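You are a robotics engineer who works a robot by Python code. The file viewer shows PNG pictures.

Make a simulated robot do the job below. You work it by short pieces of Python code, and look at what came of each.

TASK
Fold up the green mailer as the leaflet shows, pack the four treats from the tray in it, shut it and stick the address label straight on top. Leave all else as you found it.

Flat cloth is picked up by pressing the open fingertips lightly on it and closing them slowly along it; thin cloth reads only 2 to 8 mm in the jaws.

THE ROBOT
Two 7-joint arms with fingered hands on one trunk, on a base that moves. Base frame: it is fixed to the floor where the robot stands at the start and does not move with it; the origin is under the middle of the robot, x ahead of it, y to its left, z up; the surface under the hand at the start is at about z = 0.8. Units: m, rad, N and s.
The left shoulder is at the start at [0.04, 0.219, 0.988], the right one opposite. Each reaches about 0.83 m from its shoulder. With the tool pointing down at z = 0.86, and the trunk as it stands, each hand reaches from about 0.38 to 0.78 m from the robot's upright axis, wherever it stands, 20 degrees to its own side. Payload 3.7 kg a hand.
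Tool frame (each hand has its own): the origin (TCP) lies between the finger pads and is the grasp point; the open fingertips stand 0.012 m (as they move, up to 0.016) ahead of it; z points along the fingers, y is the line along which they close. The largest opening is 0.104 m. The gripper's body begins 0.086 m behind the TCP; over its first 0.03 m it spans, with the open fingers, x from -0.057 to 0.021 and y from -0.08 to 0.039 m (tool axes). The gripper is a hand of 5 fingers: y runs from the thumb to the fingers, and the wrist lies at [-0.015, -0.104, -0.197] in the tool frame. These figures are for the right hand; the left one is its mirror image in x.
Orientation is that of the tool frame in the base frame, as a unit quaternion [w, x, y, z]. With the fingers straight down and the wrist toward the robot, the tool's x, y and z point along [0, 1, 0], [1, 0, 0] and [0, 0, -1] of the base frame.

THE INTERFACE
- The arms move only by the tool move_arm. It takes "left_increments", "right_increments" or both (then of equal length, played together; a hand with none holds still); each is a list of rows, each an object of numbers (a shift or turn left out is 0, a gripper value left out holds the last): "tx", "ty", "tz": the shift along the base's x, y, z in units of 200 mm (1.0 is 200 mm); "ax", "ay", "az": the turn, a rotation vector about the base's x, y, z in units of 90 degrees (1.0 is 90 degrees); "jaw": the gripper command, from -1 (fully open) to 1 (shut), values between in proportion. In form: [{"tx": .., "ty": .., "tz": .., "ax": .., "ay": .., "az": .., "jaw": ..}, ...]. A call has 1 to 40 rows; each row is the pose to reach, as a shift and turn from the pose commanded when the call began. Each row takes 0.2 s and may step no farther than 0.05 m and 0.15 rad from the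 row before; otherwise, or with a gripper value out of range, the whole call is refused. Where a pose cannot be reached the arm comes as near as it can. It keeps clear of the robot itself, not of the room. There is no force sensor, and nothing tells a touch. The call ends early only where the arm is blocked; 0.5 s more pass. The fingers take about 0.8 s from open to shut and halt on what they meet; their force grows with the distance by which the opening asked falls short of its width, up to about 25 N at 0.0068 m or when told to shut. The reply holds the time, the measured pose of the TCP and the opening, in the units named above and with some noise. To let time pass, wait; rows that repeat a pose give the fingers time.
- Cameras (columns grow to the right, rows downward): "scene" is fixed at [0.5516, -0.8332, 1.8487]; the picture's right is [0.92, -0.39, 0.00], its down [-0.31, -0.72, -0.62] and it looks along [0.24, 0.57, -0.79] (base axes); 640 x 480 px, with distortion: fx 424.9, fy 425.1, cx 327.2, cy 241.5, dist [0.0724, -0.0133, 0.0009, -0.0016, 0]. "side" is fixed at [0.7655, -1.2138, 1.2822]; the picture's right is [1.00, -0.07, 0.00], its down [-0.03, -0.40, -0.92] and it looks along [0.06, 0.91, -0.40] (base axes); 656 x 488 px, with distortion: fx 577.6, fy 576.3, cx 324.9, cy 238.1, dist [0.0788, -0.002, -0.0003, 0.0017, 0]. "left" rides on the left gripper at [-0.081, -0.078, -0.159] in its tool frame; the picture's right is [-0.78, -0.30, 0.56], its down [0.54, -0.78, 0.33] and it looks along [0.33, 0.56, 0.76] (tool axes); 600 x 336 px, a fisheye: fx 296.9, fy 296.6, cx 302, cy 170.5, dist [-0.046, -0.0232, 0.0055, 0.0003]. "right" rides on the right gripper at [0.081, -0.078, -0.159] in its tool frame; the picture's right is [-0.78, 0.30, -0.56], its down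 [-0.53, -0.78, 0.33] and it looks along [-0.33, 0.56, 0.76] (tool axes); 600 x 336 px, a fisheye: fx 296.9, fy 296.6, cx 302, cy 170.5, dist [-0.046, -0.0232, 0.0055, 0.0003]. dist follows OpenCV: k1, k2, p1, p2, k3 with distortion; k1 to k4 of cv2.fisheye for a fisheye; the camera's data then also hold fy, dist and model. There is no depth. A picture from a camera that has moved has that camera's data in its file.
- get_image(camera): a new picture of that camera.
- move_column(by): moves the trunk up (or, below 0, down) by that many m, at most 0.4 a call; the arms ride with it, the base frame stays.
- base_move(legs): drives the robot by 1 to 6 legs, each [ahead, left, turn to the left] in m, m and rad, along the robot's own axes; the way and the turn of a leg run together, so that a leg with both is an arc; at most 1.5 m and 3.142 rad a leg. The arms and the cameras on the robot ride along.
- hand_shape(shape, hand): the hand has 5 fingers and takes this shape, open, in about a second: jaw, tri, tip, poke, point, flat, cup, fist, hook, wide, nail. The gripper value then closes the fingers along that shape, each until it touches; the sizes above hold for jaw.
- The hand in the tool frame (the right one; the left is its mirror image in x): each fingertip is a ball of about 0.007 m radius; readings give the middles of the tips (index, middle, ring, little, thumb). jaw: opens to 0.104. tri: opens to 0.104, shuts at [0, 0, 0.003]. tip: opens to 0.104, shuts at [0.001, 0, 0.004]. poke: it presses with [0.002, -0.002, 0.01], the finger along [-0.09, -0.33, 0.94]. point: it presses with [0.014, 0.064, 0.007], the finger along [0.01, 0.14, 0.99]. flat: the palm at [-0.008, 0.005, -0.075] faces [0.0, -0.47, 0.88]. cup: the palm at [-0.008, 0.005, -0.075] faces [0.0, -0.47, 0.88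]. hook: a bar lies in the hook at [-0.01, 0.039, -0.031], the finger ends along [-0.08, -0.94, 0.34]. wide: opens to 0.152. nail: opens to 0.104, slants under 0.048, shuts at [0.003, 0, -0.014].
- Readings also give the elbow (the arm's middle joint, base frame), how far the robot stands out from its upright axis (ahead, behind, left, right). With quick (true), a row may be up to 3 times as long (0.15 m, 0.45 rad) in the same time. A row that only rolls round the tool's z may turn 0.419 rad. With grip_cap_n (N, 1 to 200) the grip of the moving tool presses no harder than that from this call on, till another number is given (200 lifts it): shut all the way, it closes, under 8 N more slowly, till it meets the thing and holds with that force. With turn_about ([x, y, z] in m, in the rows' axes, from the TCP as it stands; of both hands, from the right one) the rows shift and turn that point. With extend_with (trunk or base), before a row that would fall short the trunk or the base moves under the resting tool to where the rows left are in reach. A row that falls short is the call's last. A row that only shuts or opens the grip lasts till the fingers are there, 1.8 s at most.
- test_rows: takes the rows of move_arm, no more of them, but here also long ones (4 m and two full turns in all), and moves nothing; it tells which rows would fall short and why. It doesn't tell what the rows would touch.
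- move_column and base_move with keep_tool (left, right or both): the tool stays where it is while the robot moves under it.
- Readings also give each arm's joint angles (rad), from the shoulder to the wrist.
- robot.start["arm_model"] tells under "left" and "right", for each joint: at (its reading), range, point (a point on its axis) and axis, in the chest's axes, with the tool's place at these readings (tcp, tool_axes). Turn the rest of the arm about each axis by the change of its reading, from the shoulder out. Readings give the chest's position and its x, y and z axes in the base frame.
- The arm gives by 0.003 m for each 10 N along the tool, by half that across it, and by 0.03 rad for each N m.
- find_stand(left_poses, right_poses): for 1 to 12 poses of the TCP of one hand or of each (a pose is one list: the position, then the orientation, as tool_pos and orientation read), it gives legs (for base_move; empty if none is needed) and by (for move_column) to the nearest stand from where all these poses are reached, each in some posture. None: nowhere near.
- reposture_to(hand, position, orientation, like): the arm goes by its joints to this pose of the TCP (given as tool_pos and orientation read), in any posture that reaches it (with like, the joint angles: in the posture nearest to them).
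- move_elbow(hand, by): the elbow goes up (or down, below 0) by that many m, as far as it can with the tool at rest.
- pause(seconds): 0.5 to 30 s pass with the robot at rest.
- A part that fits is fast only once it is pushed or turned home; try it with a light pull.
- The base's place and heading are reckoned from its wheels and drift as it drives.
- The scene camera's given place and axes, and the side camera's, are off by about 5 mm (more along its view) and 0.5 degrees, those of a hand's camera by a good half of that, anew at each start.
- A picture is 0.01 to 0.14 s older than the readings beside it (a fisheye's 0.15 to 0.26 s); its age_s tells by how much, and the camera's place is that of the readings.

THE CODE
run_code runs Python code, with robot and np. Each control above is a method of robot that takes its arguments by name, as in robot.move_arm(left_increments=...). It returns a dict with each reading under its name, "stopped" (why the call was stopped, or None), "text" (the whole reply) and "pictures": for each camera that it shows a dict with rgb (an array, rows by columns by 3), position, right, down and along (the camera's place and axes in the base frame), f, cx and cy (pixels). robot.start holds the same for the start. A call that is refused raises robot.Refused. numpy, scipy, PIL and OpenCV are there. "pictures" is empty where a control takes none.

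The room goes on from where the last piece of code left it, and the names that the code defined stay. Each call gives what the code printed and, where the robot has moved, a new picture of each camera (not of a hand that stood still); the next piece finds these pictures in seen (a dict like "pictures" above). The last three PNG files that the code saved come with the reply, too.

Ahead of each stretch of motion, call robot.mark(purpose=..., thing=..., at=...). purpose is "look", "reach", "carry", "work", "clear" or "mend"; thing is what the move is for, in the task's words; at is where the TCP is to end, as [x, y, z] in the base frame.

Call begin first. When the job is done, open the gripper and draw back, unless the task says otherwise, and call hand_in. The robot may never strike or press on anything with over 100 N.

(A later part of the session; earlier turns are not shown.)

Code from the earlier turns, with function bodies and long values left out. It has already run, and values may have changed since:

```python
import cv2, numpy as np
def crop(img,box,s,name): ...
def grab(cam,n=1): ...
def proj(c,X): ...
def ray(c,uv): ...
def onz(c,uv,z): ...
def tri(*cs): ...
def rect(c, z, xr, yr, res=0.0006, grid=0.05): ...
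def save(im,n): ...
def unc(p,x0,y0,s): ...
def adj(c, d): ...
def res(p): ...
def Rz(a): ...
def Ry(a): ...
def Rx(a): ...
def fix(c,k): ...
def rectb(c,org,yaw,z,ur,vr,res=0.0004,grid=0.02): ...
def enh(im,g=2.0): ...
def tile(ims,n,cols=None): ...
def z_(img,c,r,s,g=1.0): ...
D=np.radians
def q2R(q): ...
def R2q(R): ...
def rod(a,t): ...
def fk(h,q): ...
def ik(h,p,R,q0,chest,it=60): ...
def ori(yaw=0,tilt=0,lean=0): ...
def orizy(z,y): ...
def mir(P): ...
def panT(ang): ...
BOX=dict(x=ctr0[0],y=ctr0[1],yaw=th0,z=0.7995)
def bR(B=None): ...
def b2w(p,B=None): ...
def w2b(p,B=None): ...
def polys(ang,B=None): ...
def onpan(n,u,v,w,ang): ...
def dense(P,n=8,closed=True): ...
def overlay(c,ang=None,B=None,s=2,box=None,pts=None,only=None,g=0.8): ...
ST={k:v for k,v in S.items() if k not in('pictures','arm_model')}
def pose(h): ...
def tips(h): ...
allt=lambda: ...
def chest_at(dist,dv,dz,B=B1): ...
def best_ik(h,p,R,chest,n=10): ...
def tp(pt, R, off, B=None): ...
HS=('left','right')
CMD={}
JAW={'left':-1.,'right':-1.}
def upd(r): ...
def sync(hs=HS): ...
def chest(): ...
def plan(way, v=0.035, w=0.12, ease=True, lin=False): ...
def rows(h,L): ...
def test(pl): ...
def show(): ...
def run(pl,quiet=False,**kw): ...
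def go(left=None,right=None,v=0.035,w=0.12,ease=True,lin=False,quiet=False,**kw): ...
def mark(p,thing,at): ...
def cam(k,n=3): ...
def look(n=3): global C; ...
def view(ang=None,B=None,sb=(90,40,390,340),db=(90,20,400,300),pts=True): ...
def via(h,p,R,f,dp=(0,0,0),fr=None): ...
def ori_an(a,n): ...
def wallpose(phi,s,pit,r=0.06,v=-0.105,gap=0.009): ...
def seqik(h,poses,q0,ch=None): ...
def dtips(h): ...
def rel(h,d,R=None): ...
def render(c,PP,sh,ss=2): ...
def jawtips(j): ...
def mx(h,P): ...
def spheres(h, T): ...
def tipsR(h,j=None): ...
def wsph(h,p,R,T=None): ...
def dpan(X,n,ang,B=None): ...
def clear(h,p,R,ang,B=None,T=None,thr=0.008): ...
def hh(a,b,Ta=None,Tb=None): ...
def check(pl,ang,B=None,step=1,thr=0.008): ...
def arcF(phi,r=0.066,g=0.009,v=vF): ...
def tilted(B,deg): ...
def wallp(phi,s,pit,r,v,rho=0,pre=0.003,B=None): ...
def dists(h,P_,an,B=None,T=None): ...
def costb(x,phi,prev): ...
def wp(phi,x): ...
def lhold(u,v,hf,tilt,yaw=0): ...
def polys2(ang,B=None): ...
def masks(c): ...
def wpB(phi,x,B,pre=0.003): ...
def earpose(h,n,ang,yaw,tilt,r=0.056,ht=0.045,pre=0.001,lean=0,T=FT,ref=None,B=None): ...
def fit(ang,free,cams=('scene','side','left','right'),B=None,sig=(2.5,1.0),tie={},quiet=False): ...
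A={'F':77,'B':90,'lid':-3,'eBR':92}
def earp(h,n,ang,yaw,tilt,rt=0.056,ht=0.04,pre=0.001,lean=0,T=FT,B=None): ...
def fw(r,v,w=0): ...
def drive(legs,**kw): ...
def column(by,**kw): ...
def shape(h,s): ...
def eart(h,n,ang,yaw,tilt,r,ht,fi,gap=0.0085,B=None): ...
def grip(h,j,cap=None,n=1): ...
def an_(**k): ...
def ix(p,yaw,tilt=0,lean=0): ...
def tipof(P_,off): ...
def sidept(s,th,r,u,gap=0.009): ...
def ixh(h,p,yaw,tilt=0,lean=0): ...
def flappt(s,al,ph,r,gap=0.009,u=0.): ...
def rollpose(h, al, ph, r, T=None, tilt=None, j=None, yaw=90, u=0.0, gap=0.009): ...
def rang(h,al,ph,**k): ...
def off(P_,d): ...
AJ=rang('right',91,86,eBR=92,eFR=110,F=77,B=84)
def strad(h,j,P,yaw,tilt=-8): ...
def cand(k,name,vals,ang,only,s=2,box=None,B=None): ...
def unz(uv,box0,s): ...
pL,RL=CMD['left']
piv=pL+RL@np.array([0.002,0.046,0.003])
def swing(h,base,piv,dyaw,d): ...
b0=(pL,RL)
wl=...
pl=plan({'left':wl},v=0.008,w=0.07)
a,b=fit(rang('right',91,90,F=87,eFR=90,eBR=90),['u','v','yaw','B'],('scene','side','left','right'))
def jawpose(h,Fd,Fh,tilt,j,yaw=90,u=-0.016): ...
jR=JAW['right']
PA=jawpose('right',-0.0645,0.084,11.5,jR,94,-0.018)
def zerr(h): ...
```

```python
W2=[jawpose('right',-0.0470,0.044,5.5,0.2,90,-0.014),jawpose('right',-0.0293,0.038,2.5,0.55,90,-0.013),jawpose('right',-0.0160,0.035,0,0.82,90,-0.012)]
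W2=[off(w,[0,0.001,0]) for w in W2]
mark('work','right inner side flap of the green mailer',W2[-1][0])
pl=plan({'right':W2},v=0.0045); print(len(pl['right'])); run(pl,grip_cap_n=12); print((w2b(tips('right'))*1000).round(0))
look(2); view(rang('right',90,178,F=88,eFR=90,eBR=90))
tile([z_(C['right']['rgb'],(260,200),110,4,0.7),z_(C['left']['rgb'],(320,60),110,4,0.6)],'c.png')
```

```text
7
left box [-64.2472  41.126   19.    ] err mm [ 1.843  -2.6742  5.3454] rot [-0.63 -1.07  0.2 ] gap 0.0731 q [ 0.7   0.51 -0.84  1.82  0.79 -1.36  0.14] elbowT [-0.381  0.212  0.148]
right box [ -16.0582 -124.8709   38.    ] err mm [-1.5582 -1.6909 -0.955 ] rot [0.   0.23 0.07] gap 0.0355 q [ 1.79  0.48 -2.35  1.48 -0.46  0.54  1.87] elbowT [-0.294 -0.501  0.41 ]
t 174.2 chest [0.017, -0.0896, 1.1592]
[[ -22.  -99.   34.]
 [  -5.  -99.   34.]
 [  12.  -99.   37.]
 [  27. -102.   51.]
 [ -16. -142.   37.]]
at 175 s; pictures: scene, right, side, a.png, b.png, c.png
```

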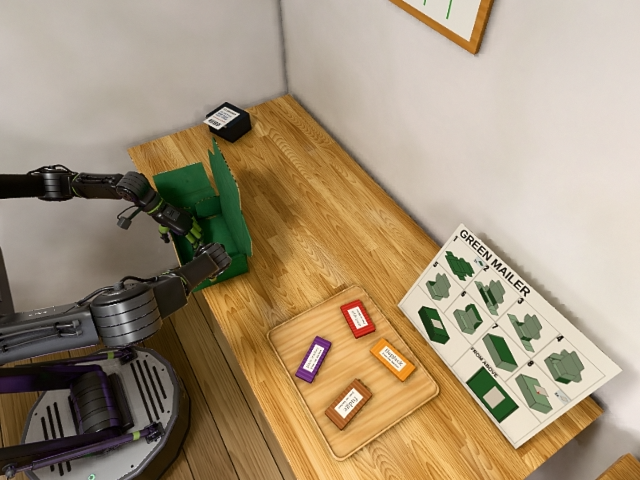

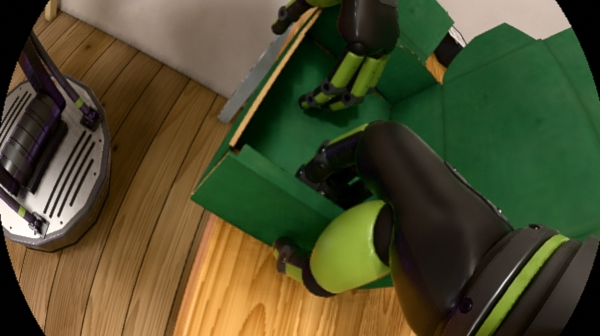

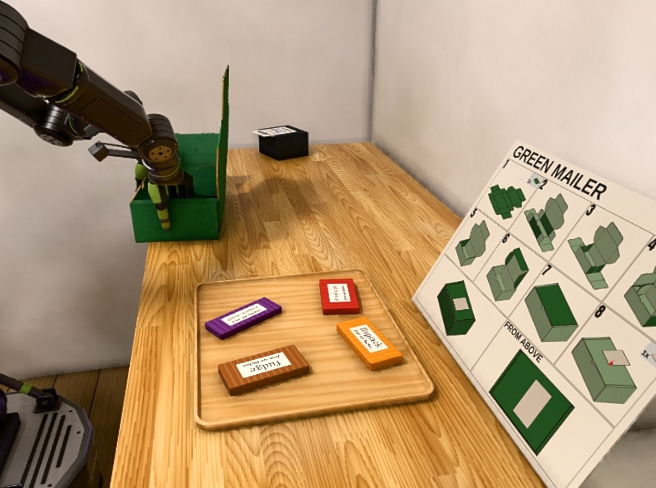

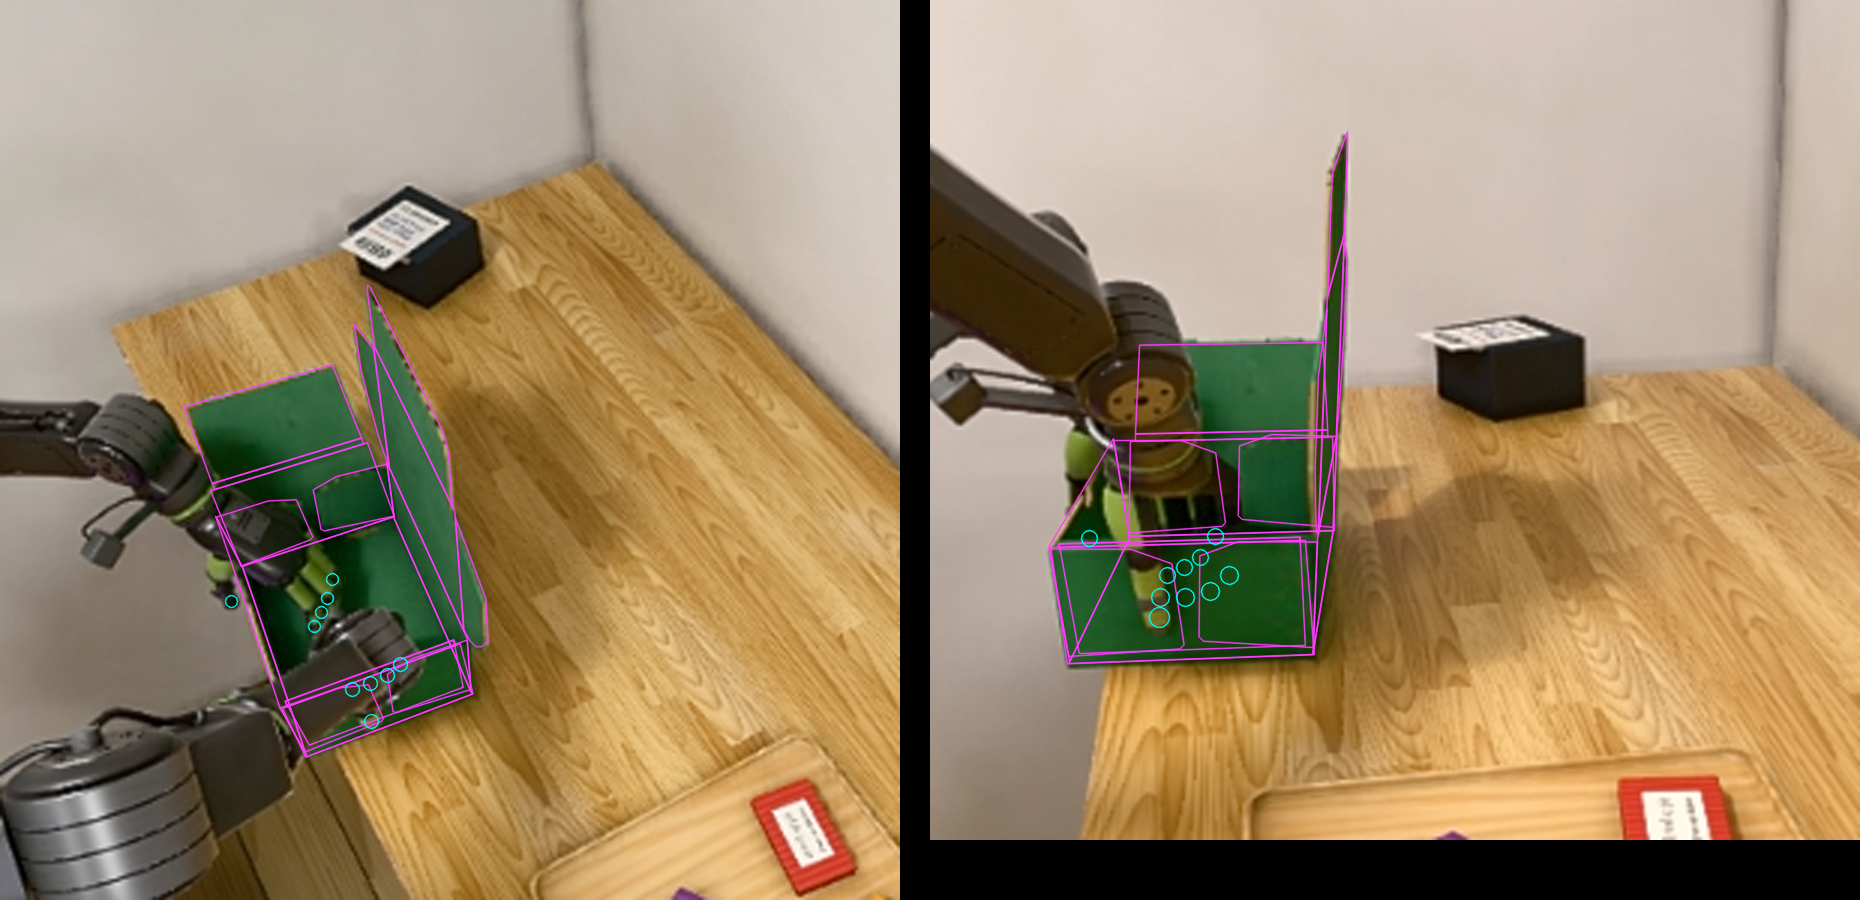

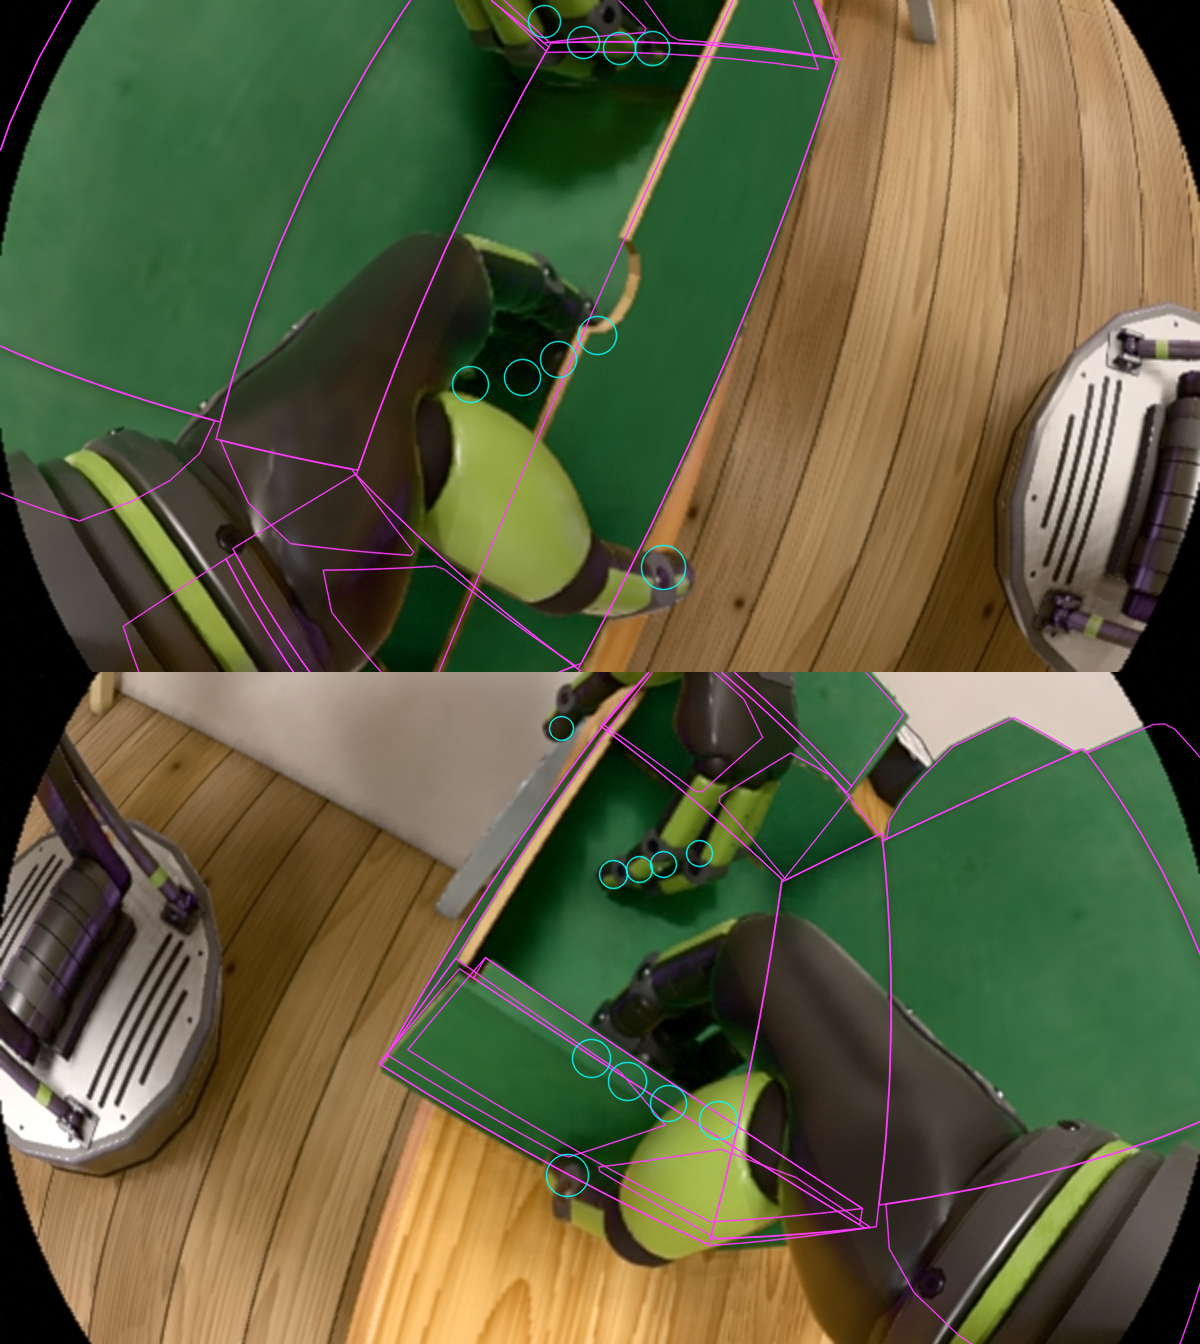

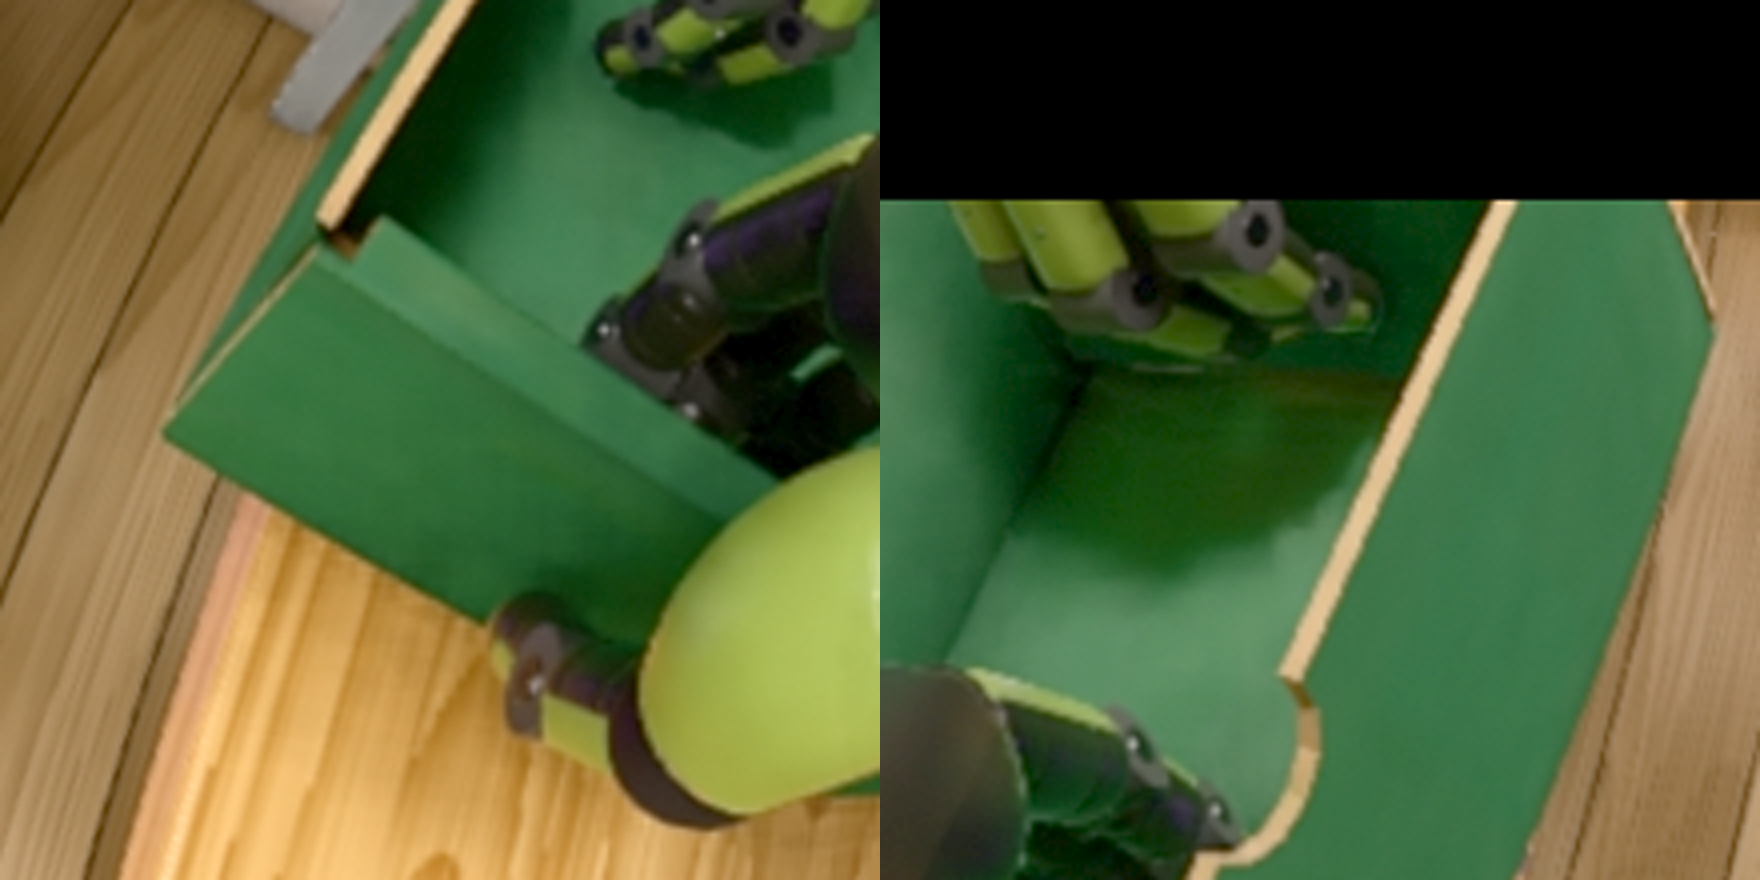

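```python
grip('right',1,200,n=2); show(); print((w2b(tips('right'))*1000).round(0))
look(2); view(rang('right',90,178,F=88,eFR=90,eBR=90))
tile([z_(C['right']['rgb'],(260,200),110,4,0.7),z_(C['left']['rgb'],(320,60),110,4,0.6)],'c.png')
```

```text
right gap 0.015
left box [-64.4926  42.5366  18.8   ] err mm [ 1.5976 -1.2636  5.1454] rot [-0.52 -1.03  0.3 ] gap 0.0724 q [ 0.7   0.52 -0.84  1.82  0.79 -1.36  0.14] elbowT [-0.386  0.212  0.149]
right box [ -14.7175 -126.4242   38.3   ] err mm [-0.2175 -3.2442 -0.655 ] rot [-0.11  0.23  0.07] gap 0.015 q [ 1.79  0.48 -2.35  1.48 -0.46  0.54  1.87] elbowT [-0.294 -0.501  0.41 ]
t 176.3 chest [0.0158, -0.0905, 1.159]
[[ -21. -114.   36.]
 [  -3. -112.   36.]
 [  12. -110.   40.]
 [  28. -113.   50.]
 [ -16. -133.   38.]]
at 176 s; pictures: scene, right, side, a.png, b.png, c.png
```

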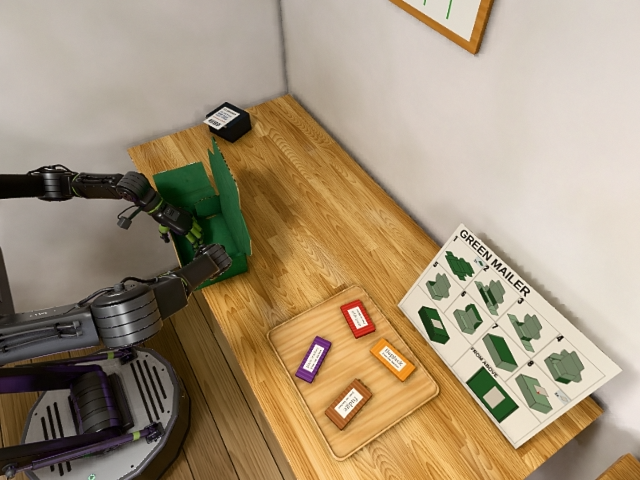

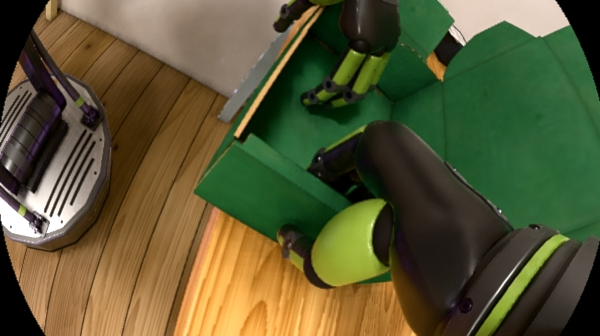

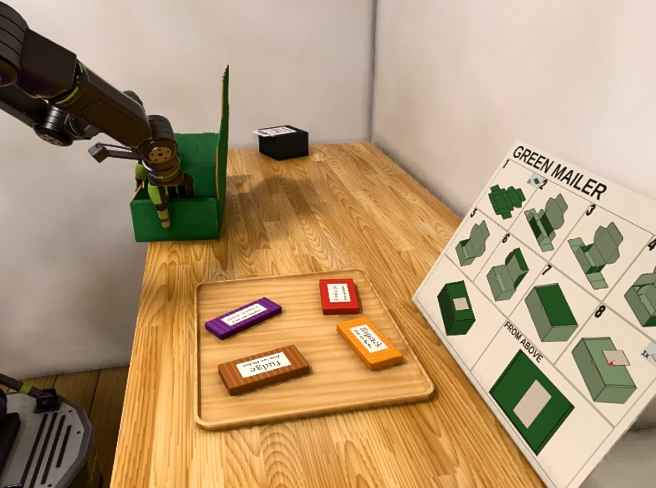

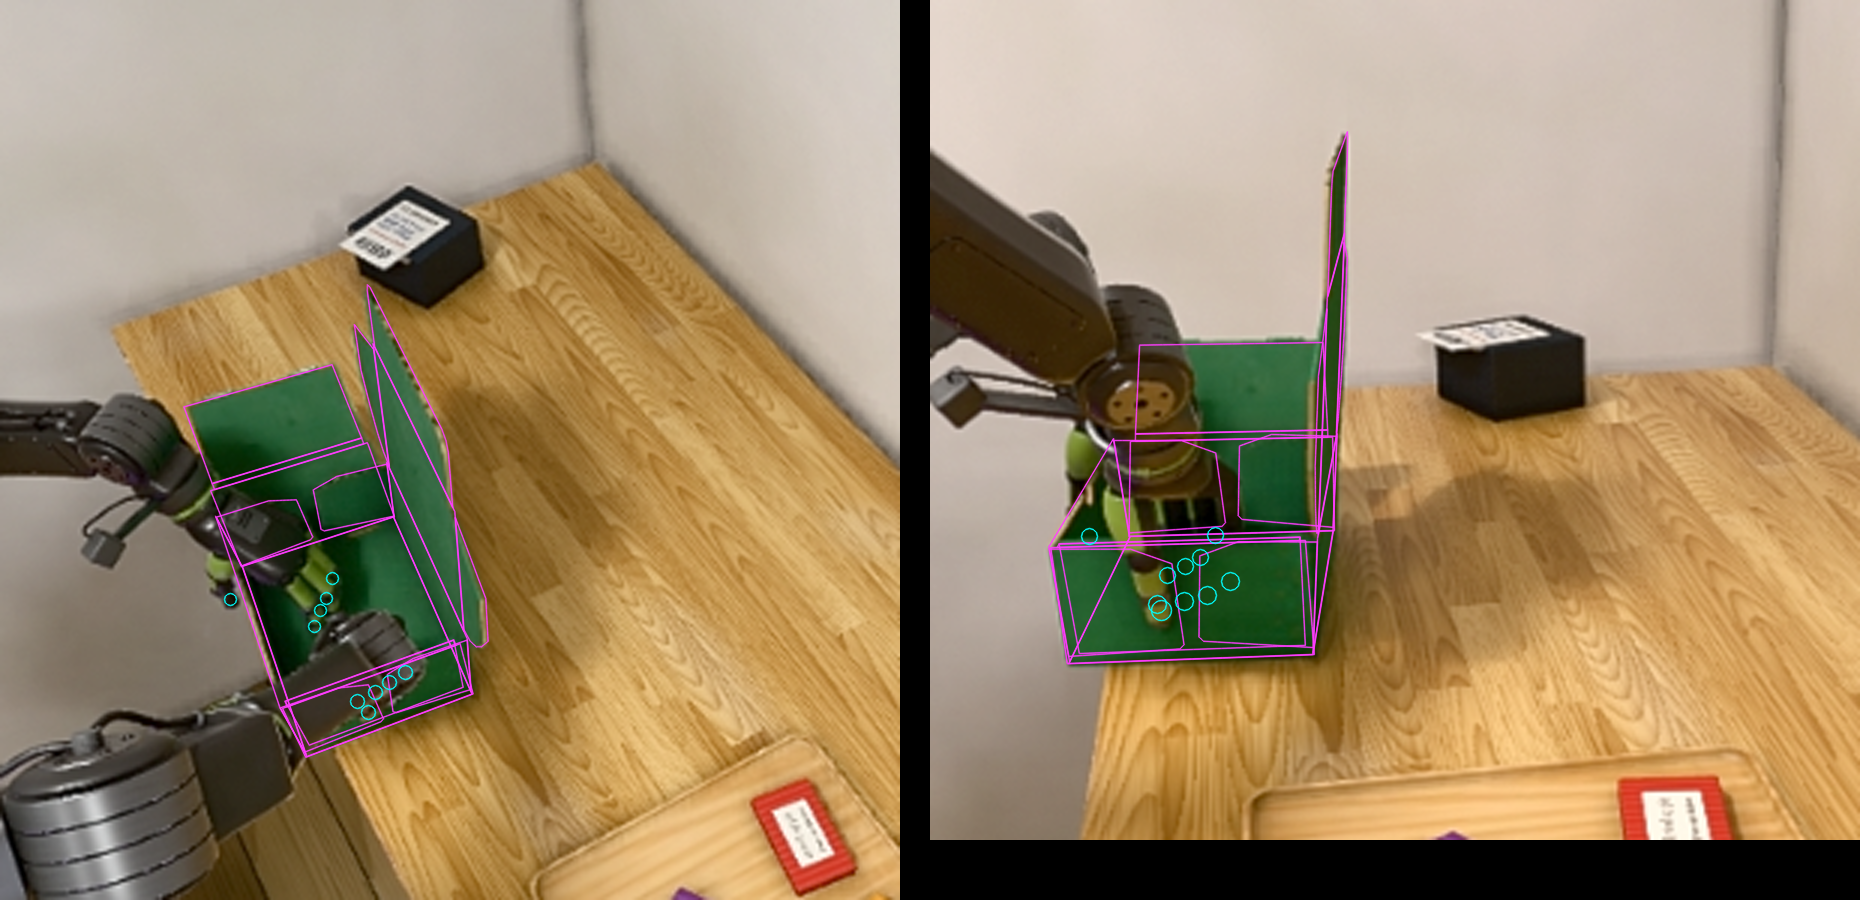

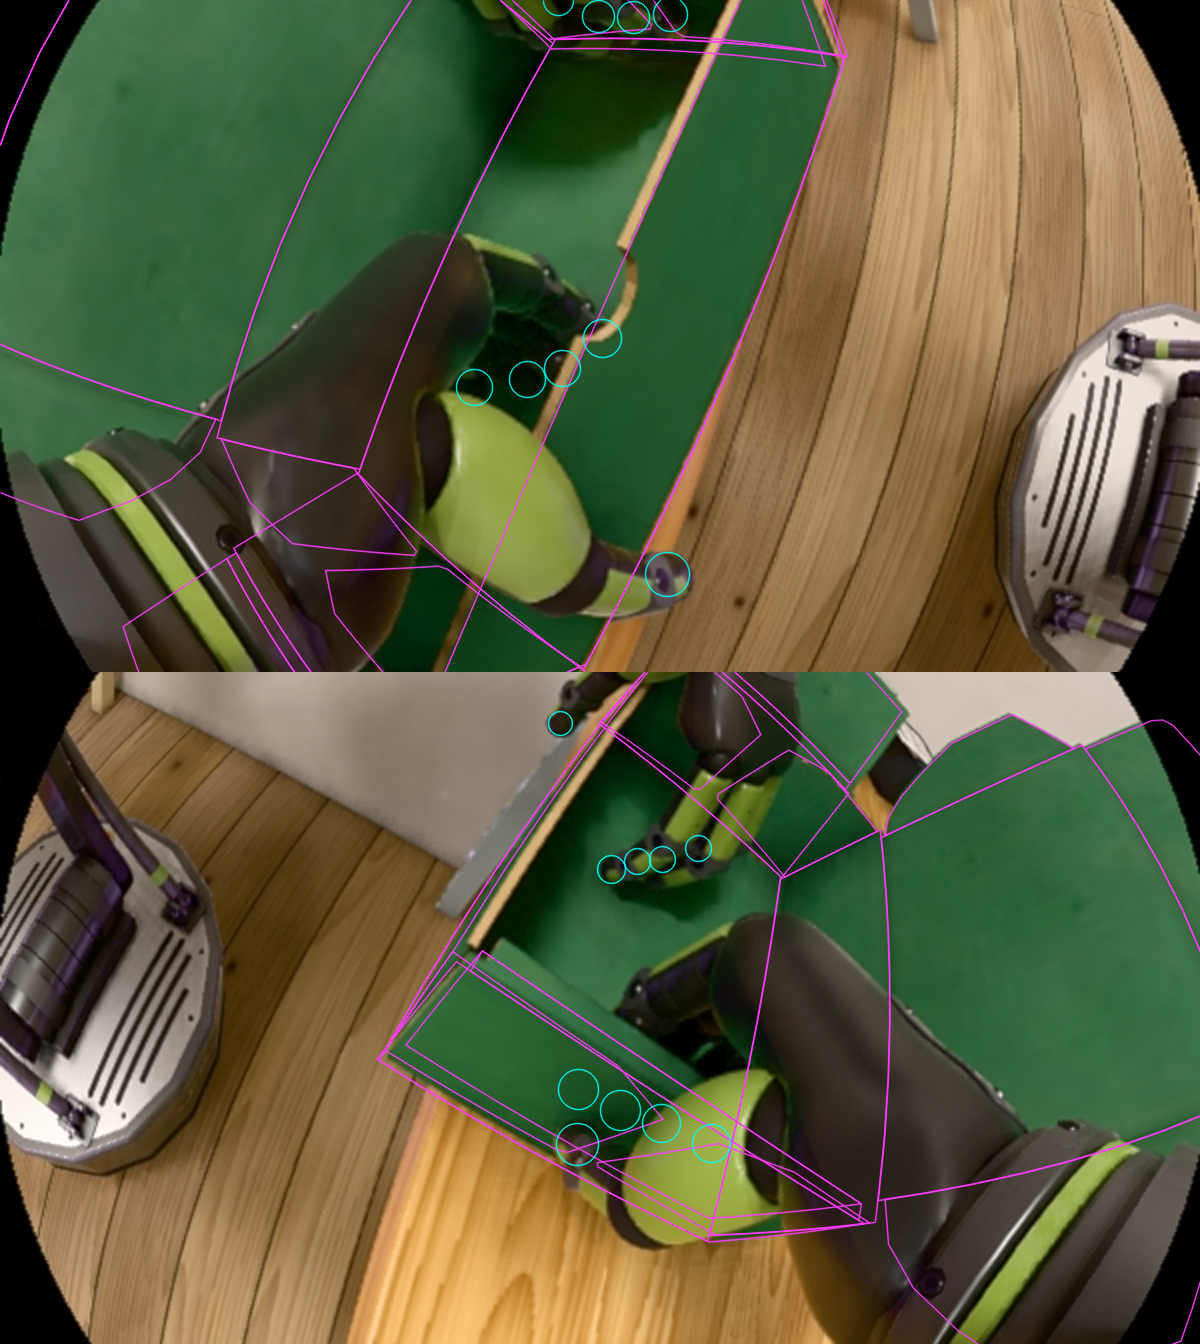

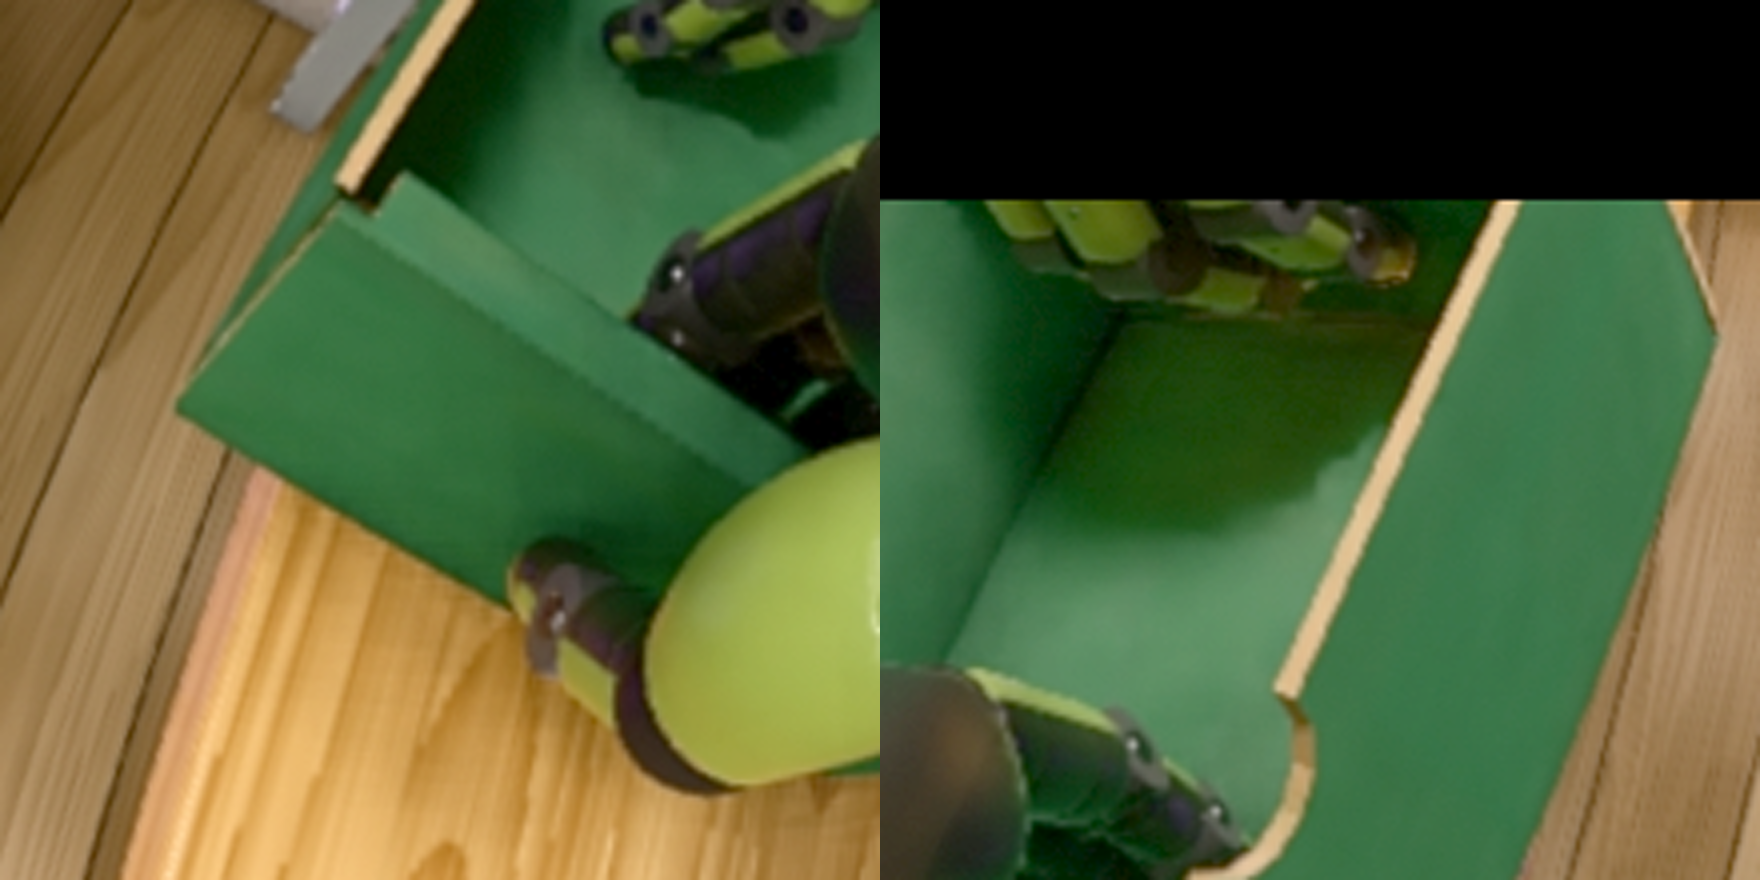

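```python
A.update(oR=90,sR=90,iR=90,eFR=90,eBR=90,F=89,B=84.7,oL=51)
a,b=fit(A,['u','v','yaw','B','oL'],('scene','side','left','right')); BOX.update(b); A.update(oL=a['oL'],B=a['B'])
jL=-0.2
LS=[(50,0,0.064,None,52,jL,66,-0.02,0.015),(72,14,0.066,None,54,jL,75,-0.014),(90,32,0.066,None,52,jL,84,-0.012),(90,55,0.064,None,33,jL,88,-0.012),(90,75,0.061,None,19,jL,90,-0.012)]
WLr=[rollpose('left',*x) for x in LS]
for x,P_ in zip(LS,WLr): print(x[:2],w2b(P_[0]).round(3),'thumb',w2b(P_[0]+P_[1]@mx('left',jawtips(jL))[4]).round(3),clear('left',P_[0],P_[1],rang('left',x[0],x[1],eBL=90,eFL=90),None,jawtips(jL)),hh(P_,CMD['right'],jawtips(jL)))
pL,RL=CMD['left']; print(w2b(pL))
wl=[(pL+bR()@np.array([-0.003,0.001,0.04]),RL,-0.4),
    (b2w([-0.085,0.062,0.112]),bR()@ori(-42,-2),-0.4),
    tp([-0.150,0.165,0.112],ori(-54,18),[0,0,0])+(jL,),
    tp([-0.128,0.275,0.085],ori(-60,40),[0,0,0])+(jL,),
    off(WLr[0],[-0.012,0.012,-0.003])]
pl=plan({'left':wl},v=0.035); check(pl,A,thr=0.012)
test(plan({'left':wl+WLr},v=0.035)); seqik('left',[('w%d'%i,p[:2]) for i,p in enumerate(wl+WLr)],ST['left_joint angles']);
```

```text
cost 98 {'B': '84.9(0)', 'oL': '50.5(0)'} T mm [ -85.7 -111.     0. ] yaw -6.25 pitch 0.0 roll 0.0
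(50, 0) [-0.033  0.262  0.081] thumb [-0.042  0.282  0.048] ['iL-f0 -1'] f0/f1 306
(72, 14) [-0.023  0.193  0.122] thumb [-0.028  0.213  0.089] ['iL-f0 -2'] f0/f1 246
(90, 32) [-0.017  0.125  0.123] thumb [-0.02   0.148  0.09 ] ['iL-f0 -0'] f0/f1 180
(90, 55) [-0.016  0.112  0.116] thumb [-0.017  0.144  0.092] ['iL-f1 0'] f1/f1 155
(90, 75) [-0.015  0.105  0.104] thumb [-0.015  0.142  0.089] ['oL-th 5', 'sL-th 5', 'iL-f1 -0'] f1/f1 140
[-0.0686  0.0404  0.0137]
0 f0/f1 78  l:['F-th 4']
1 f0/f1 83  l:[]
2 f0/f1 99  l:[]
3 f0/f0 119  l:[]
4 f0/f0 149  l:[]
5 f0/f0 188  l:[]
6 f1/f0 226  l:[]
7 f0/f0 260  l:[]
8 f0/f0 297  l:[]
9 f0/f1 328  l:[]
10 f0/f1 338  l:[]
11 f0/f1 334  l:[]
12 f0/f1 328  l:[]
13 f0/f1 324  l:[]
TEST 23 rows: every row is in reach
left fingertips at the last pose, as now bent (base frame): [[0.51, 0.086, 0.917], [0.528, 0.087, 0.916], [0.543, 0.087, 0.921], [0.558, 0.091, 0.933], [0.513, 0.169, 0.889]]
w0       [ 0.76  0.52 -0.81  1.86  0.86 -1.46  0.17] err 0.000 elb [-0.37  0.21  0.16] wr [-0.2   0.    0.26]
w1       [ 0.77  0.64 -0.69  2.01  1.01 -1.46  0.1 ] err 0.000 elb [-0.38  0.25  0.18] wr [-0.22  0.04  0.31]
w2       [ 0.15  1.17 -0.23  2.1   1.71 -0.87 -0.64] err 0.000 elb [-0.54  0.36  0.24] wr [-0.28  0.22  0.27]
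w3       [ 0.07  0.97 -0.01  1.46  2.3  -1.25 -1.49] err 0.000 elb [-0.54  0.33  0.18] wr [-0.25  0.37  0.17]
w4       [ 0.61  0.71 -0.25  0.79  2.28 -1.6  -1.7 ] err 0.000 elb [-0.42  0.27  0.17] wr [-0.15  0.38  0.12]
w5       [ 0.63  0.69 -0.26  0.8   2.27 -1.57 -1.69] err 0.000 elb [-0.41  0.27  0.17] wr [-0.14  0.37  0.12]
w6       [ 0.69  0.62 -0.31  0.92  2.26 -1.57 -1.57] err 0.000 elb [-0.39  0.25  0.17] wr [-0.11  0.3   0.15]
w7       [ 0.78  0.51 -0.41  0.92  2.2  -1.6  -1.55] err 0.000 elb [-0.37  0.22  0.17] wr [-0.07  0.24  0.16]
w8       [ 0.89  0.55 -0.58  1.05  2.   -1.55 -1.41] err 0.000 elb [-0.35  0.22  0.2 ] wr [-0.06  0.2   0.22]
w9       [ 0.97  0.55 -0.7   1.13  1.84 -1.53 -1.31] err 0.000 elb [-0.34  0.22  0.21] wr [-0.06  0.16  0.26]
at 176 s; pictures: scene, side
```

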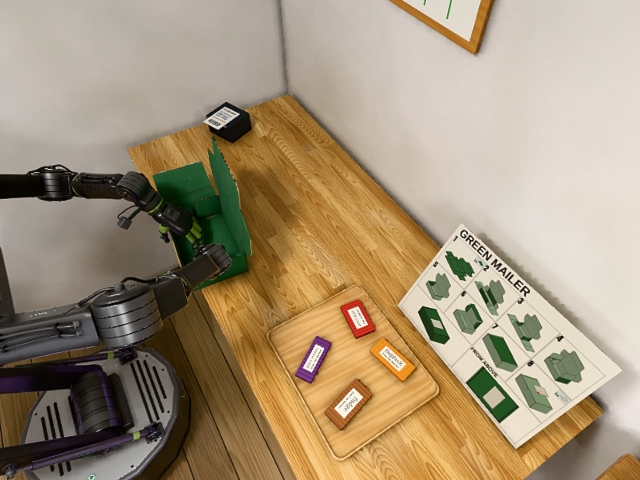

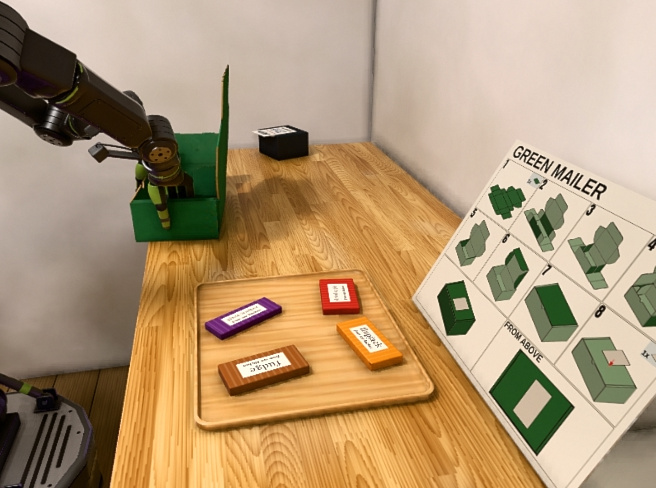

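```python
mark('reach','left inner side flap of the green mailer',wl[-1][0])
L=pl['left']; run({'left':L[:4]},quiet=True)
cL=cam('left',3); uv=proj(cL,b2w([0.02,-0.12,0.005])); im1=z_(cL['rgb'],uv,70,7,0.55)
run({'left':L[4:]})
look(2); a,b=fit(dict(A,F=87),['u','v','yaw','F','B','oL'],('scene','side','left','right'))
save(im1,'c.png'); tile([overlay(C['scene'],a,b,s=3,box=(90,40,390,340)),overlay(C['side'],a,b,s=3,box=(90,20,400,300))],'a.png')
tile([cand(k,'F',[80,85,90],a,['F'],B=b) for k in HS],'b.png',1)
```

```text
left box [-44.5013 273.3056  77.9   ] err mm [ 0.5342 -0.8061  0.395 ] rot [-0.15  0.13  0.04] gap 0.0624 q [ 0.57  0.68 -0.14  0.84  2.19 -1.61 -1.66] elbowT [-0.423  0.268  0.159]
right box [ -18.0478 -126.7432   39.1   ] err mm [-1.4033 -0.2986  0.145 ] rot [0.   0.23 0.07] gap 0.0116 q [ 1.79  0.48 -2.35  1.48 -0.46  0.54  1.87] elbowT [-0.29  -0.501  0.41 ]
t 180.7 chest [0.0155, -0.0895, 1.1607]
cost 69 {'F': '92.6(0)', 'B': '84.6(0)', 'oL': '50.9(1)'} T mm [ -76.9 -110.     0. ] yaw -10.13 pitch 0.0 roll 0.0
at 181 s; pictures: scene, left, side, c.png, a.png, b.png
```

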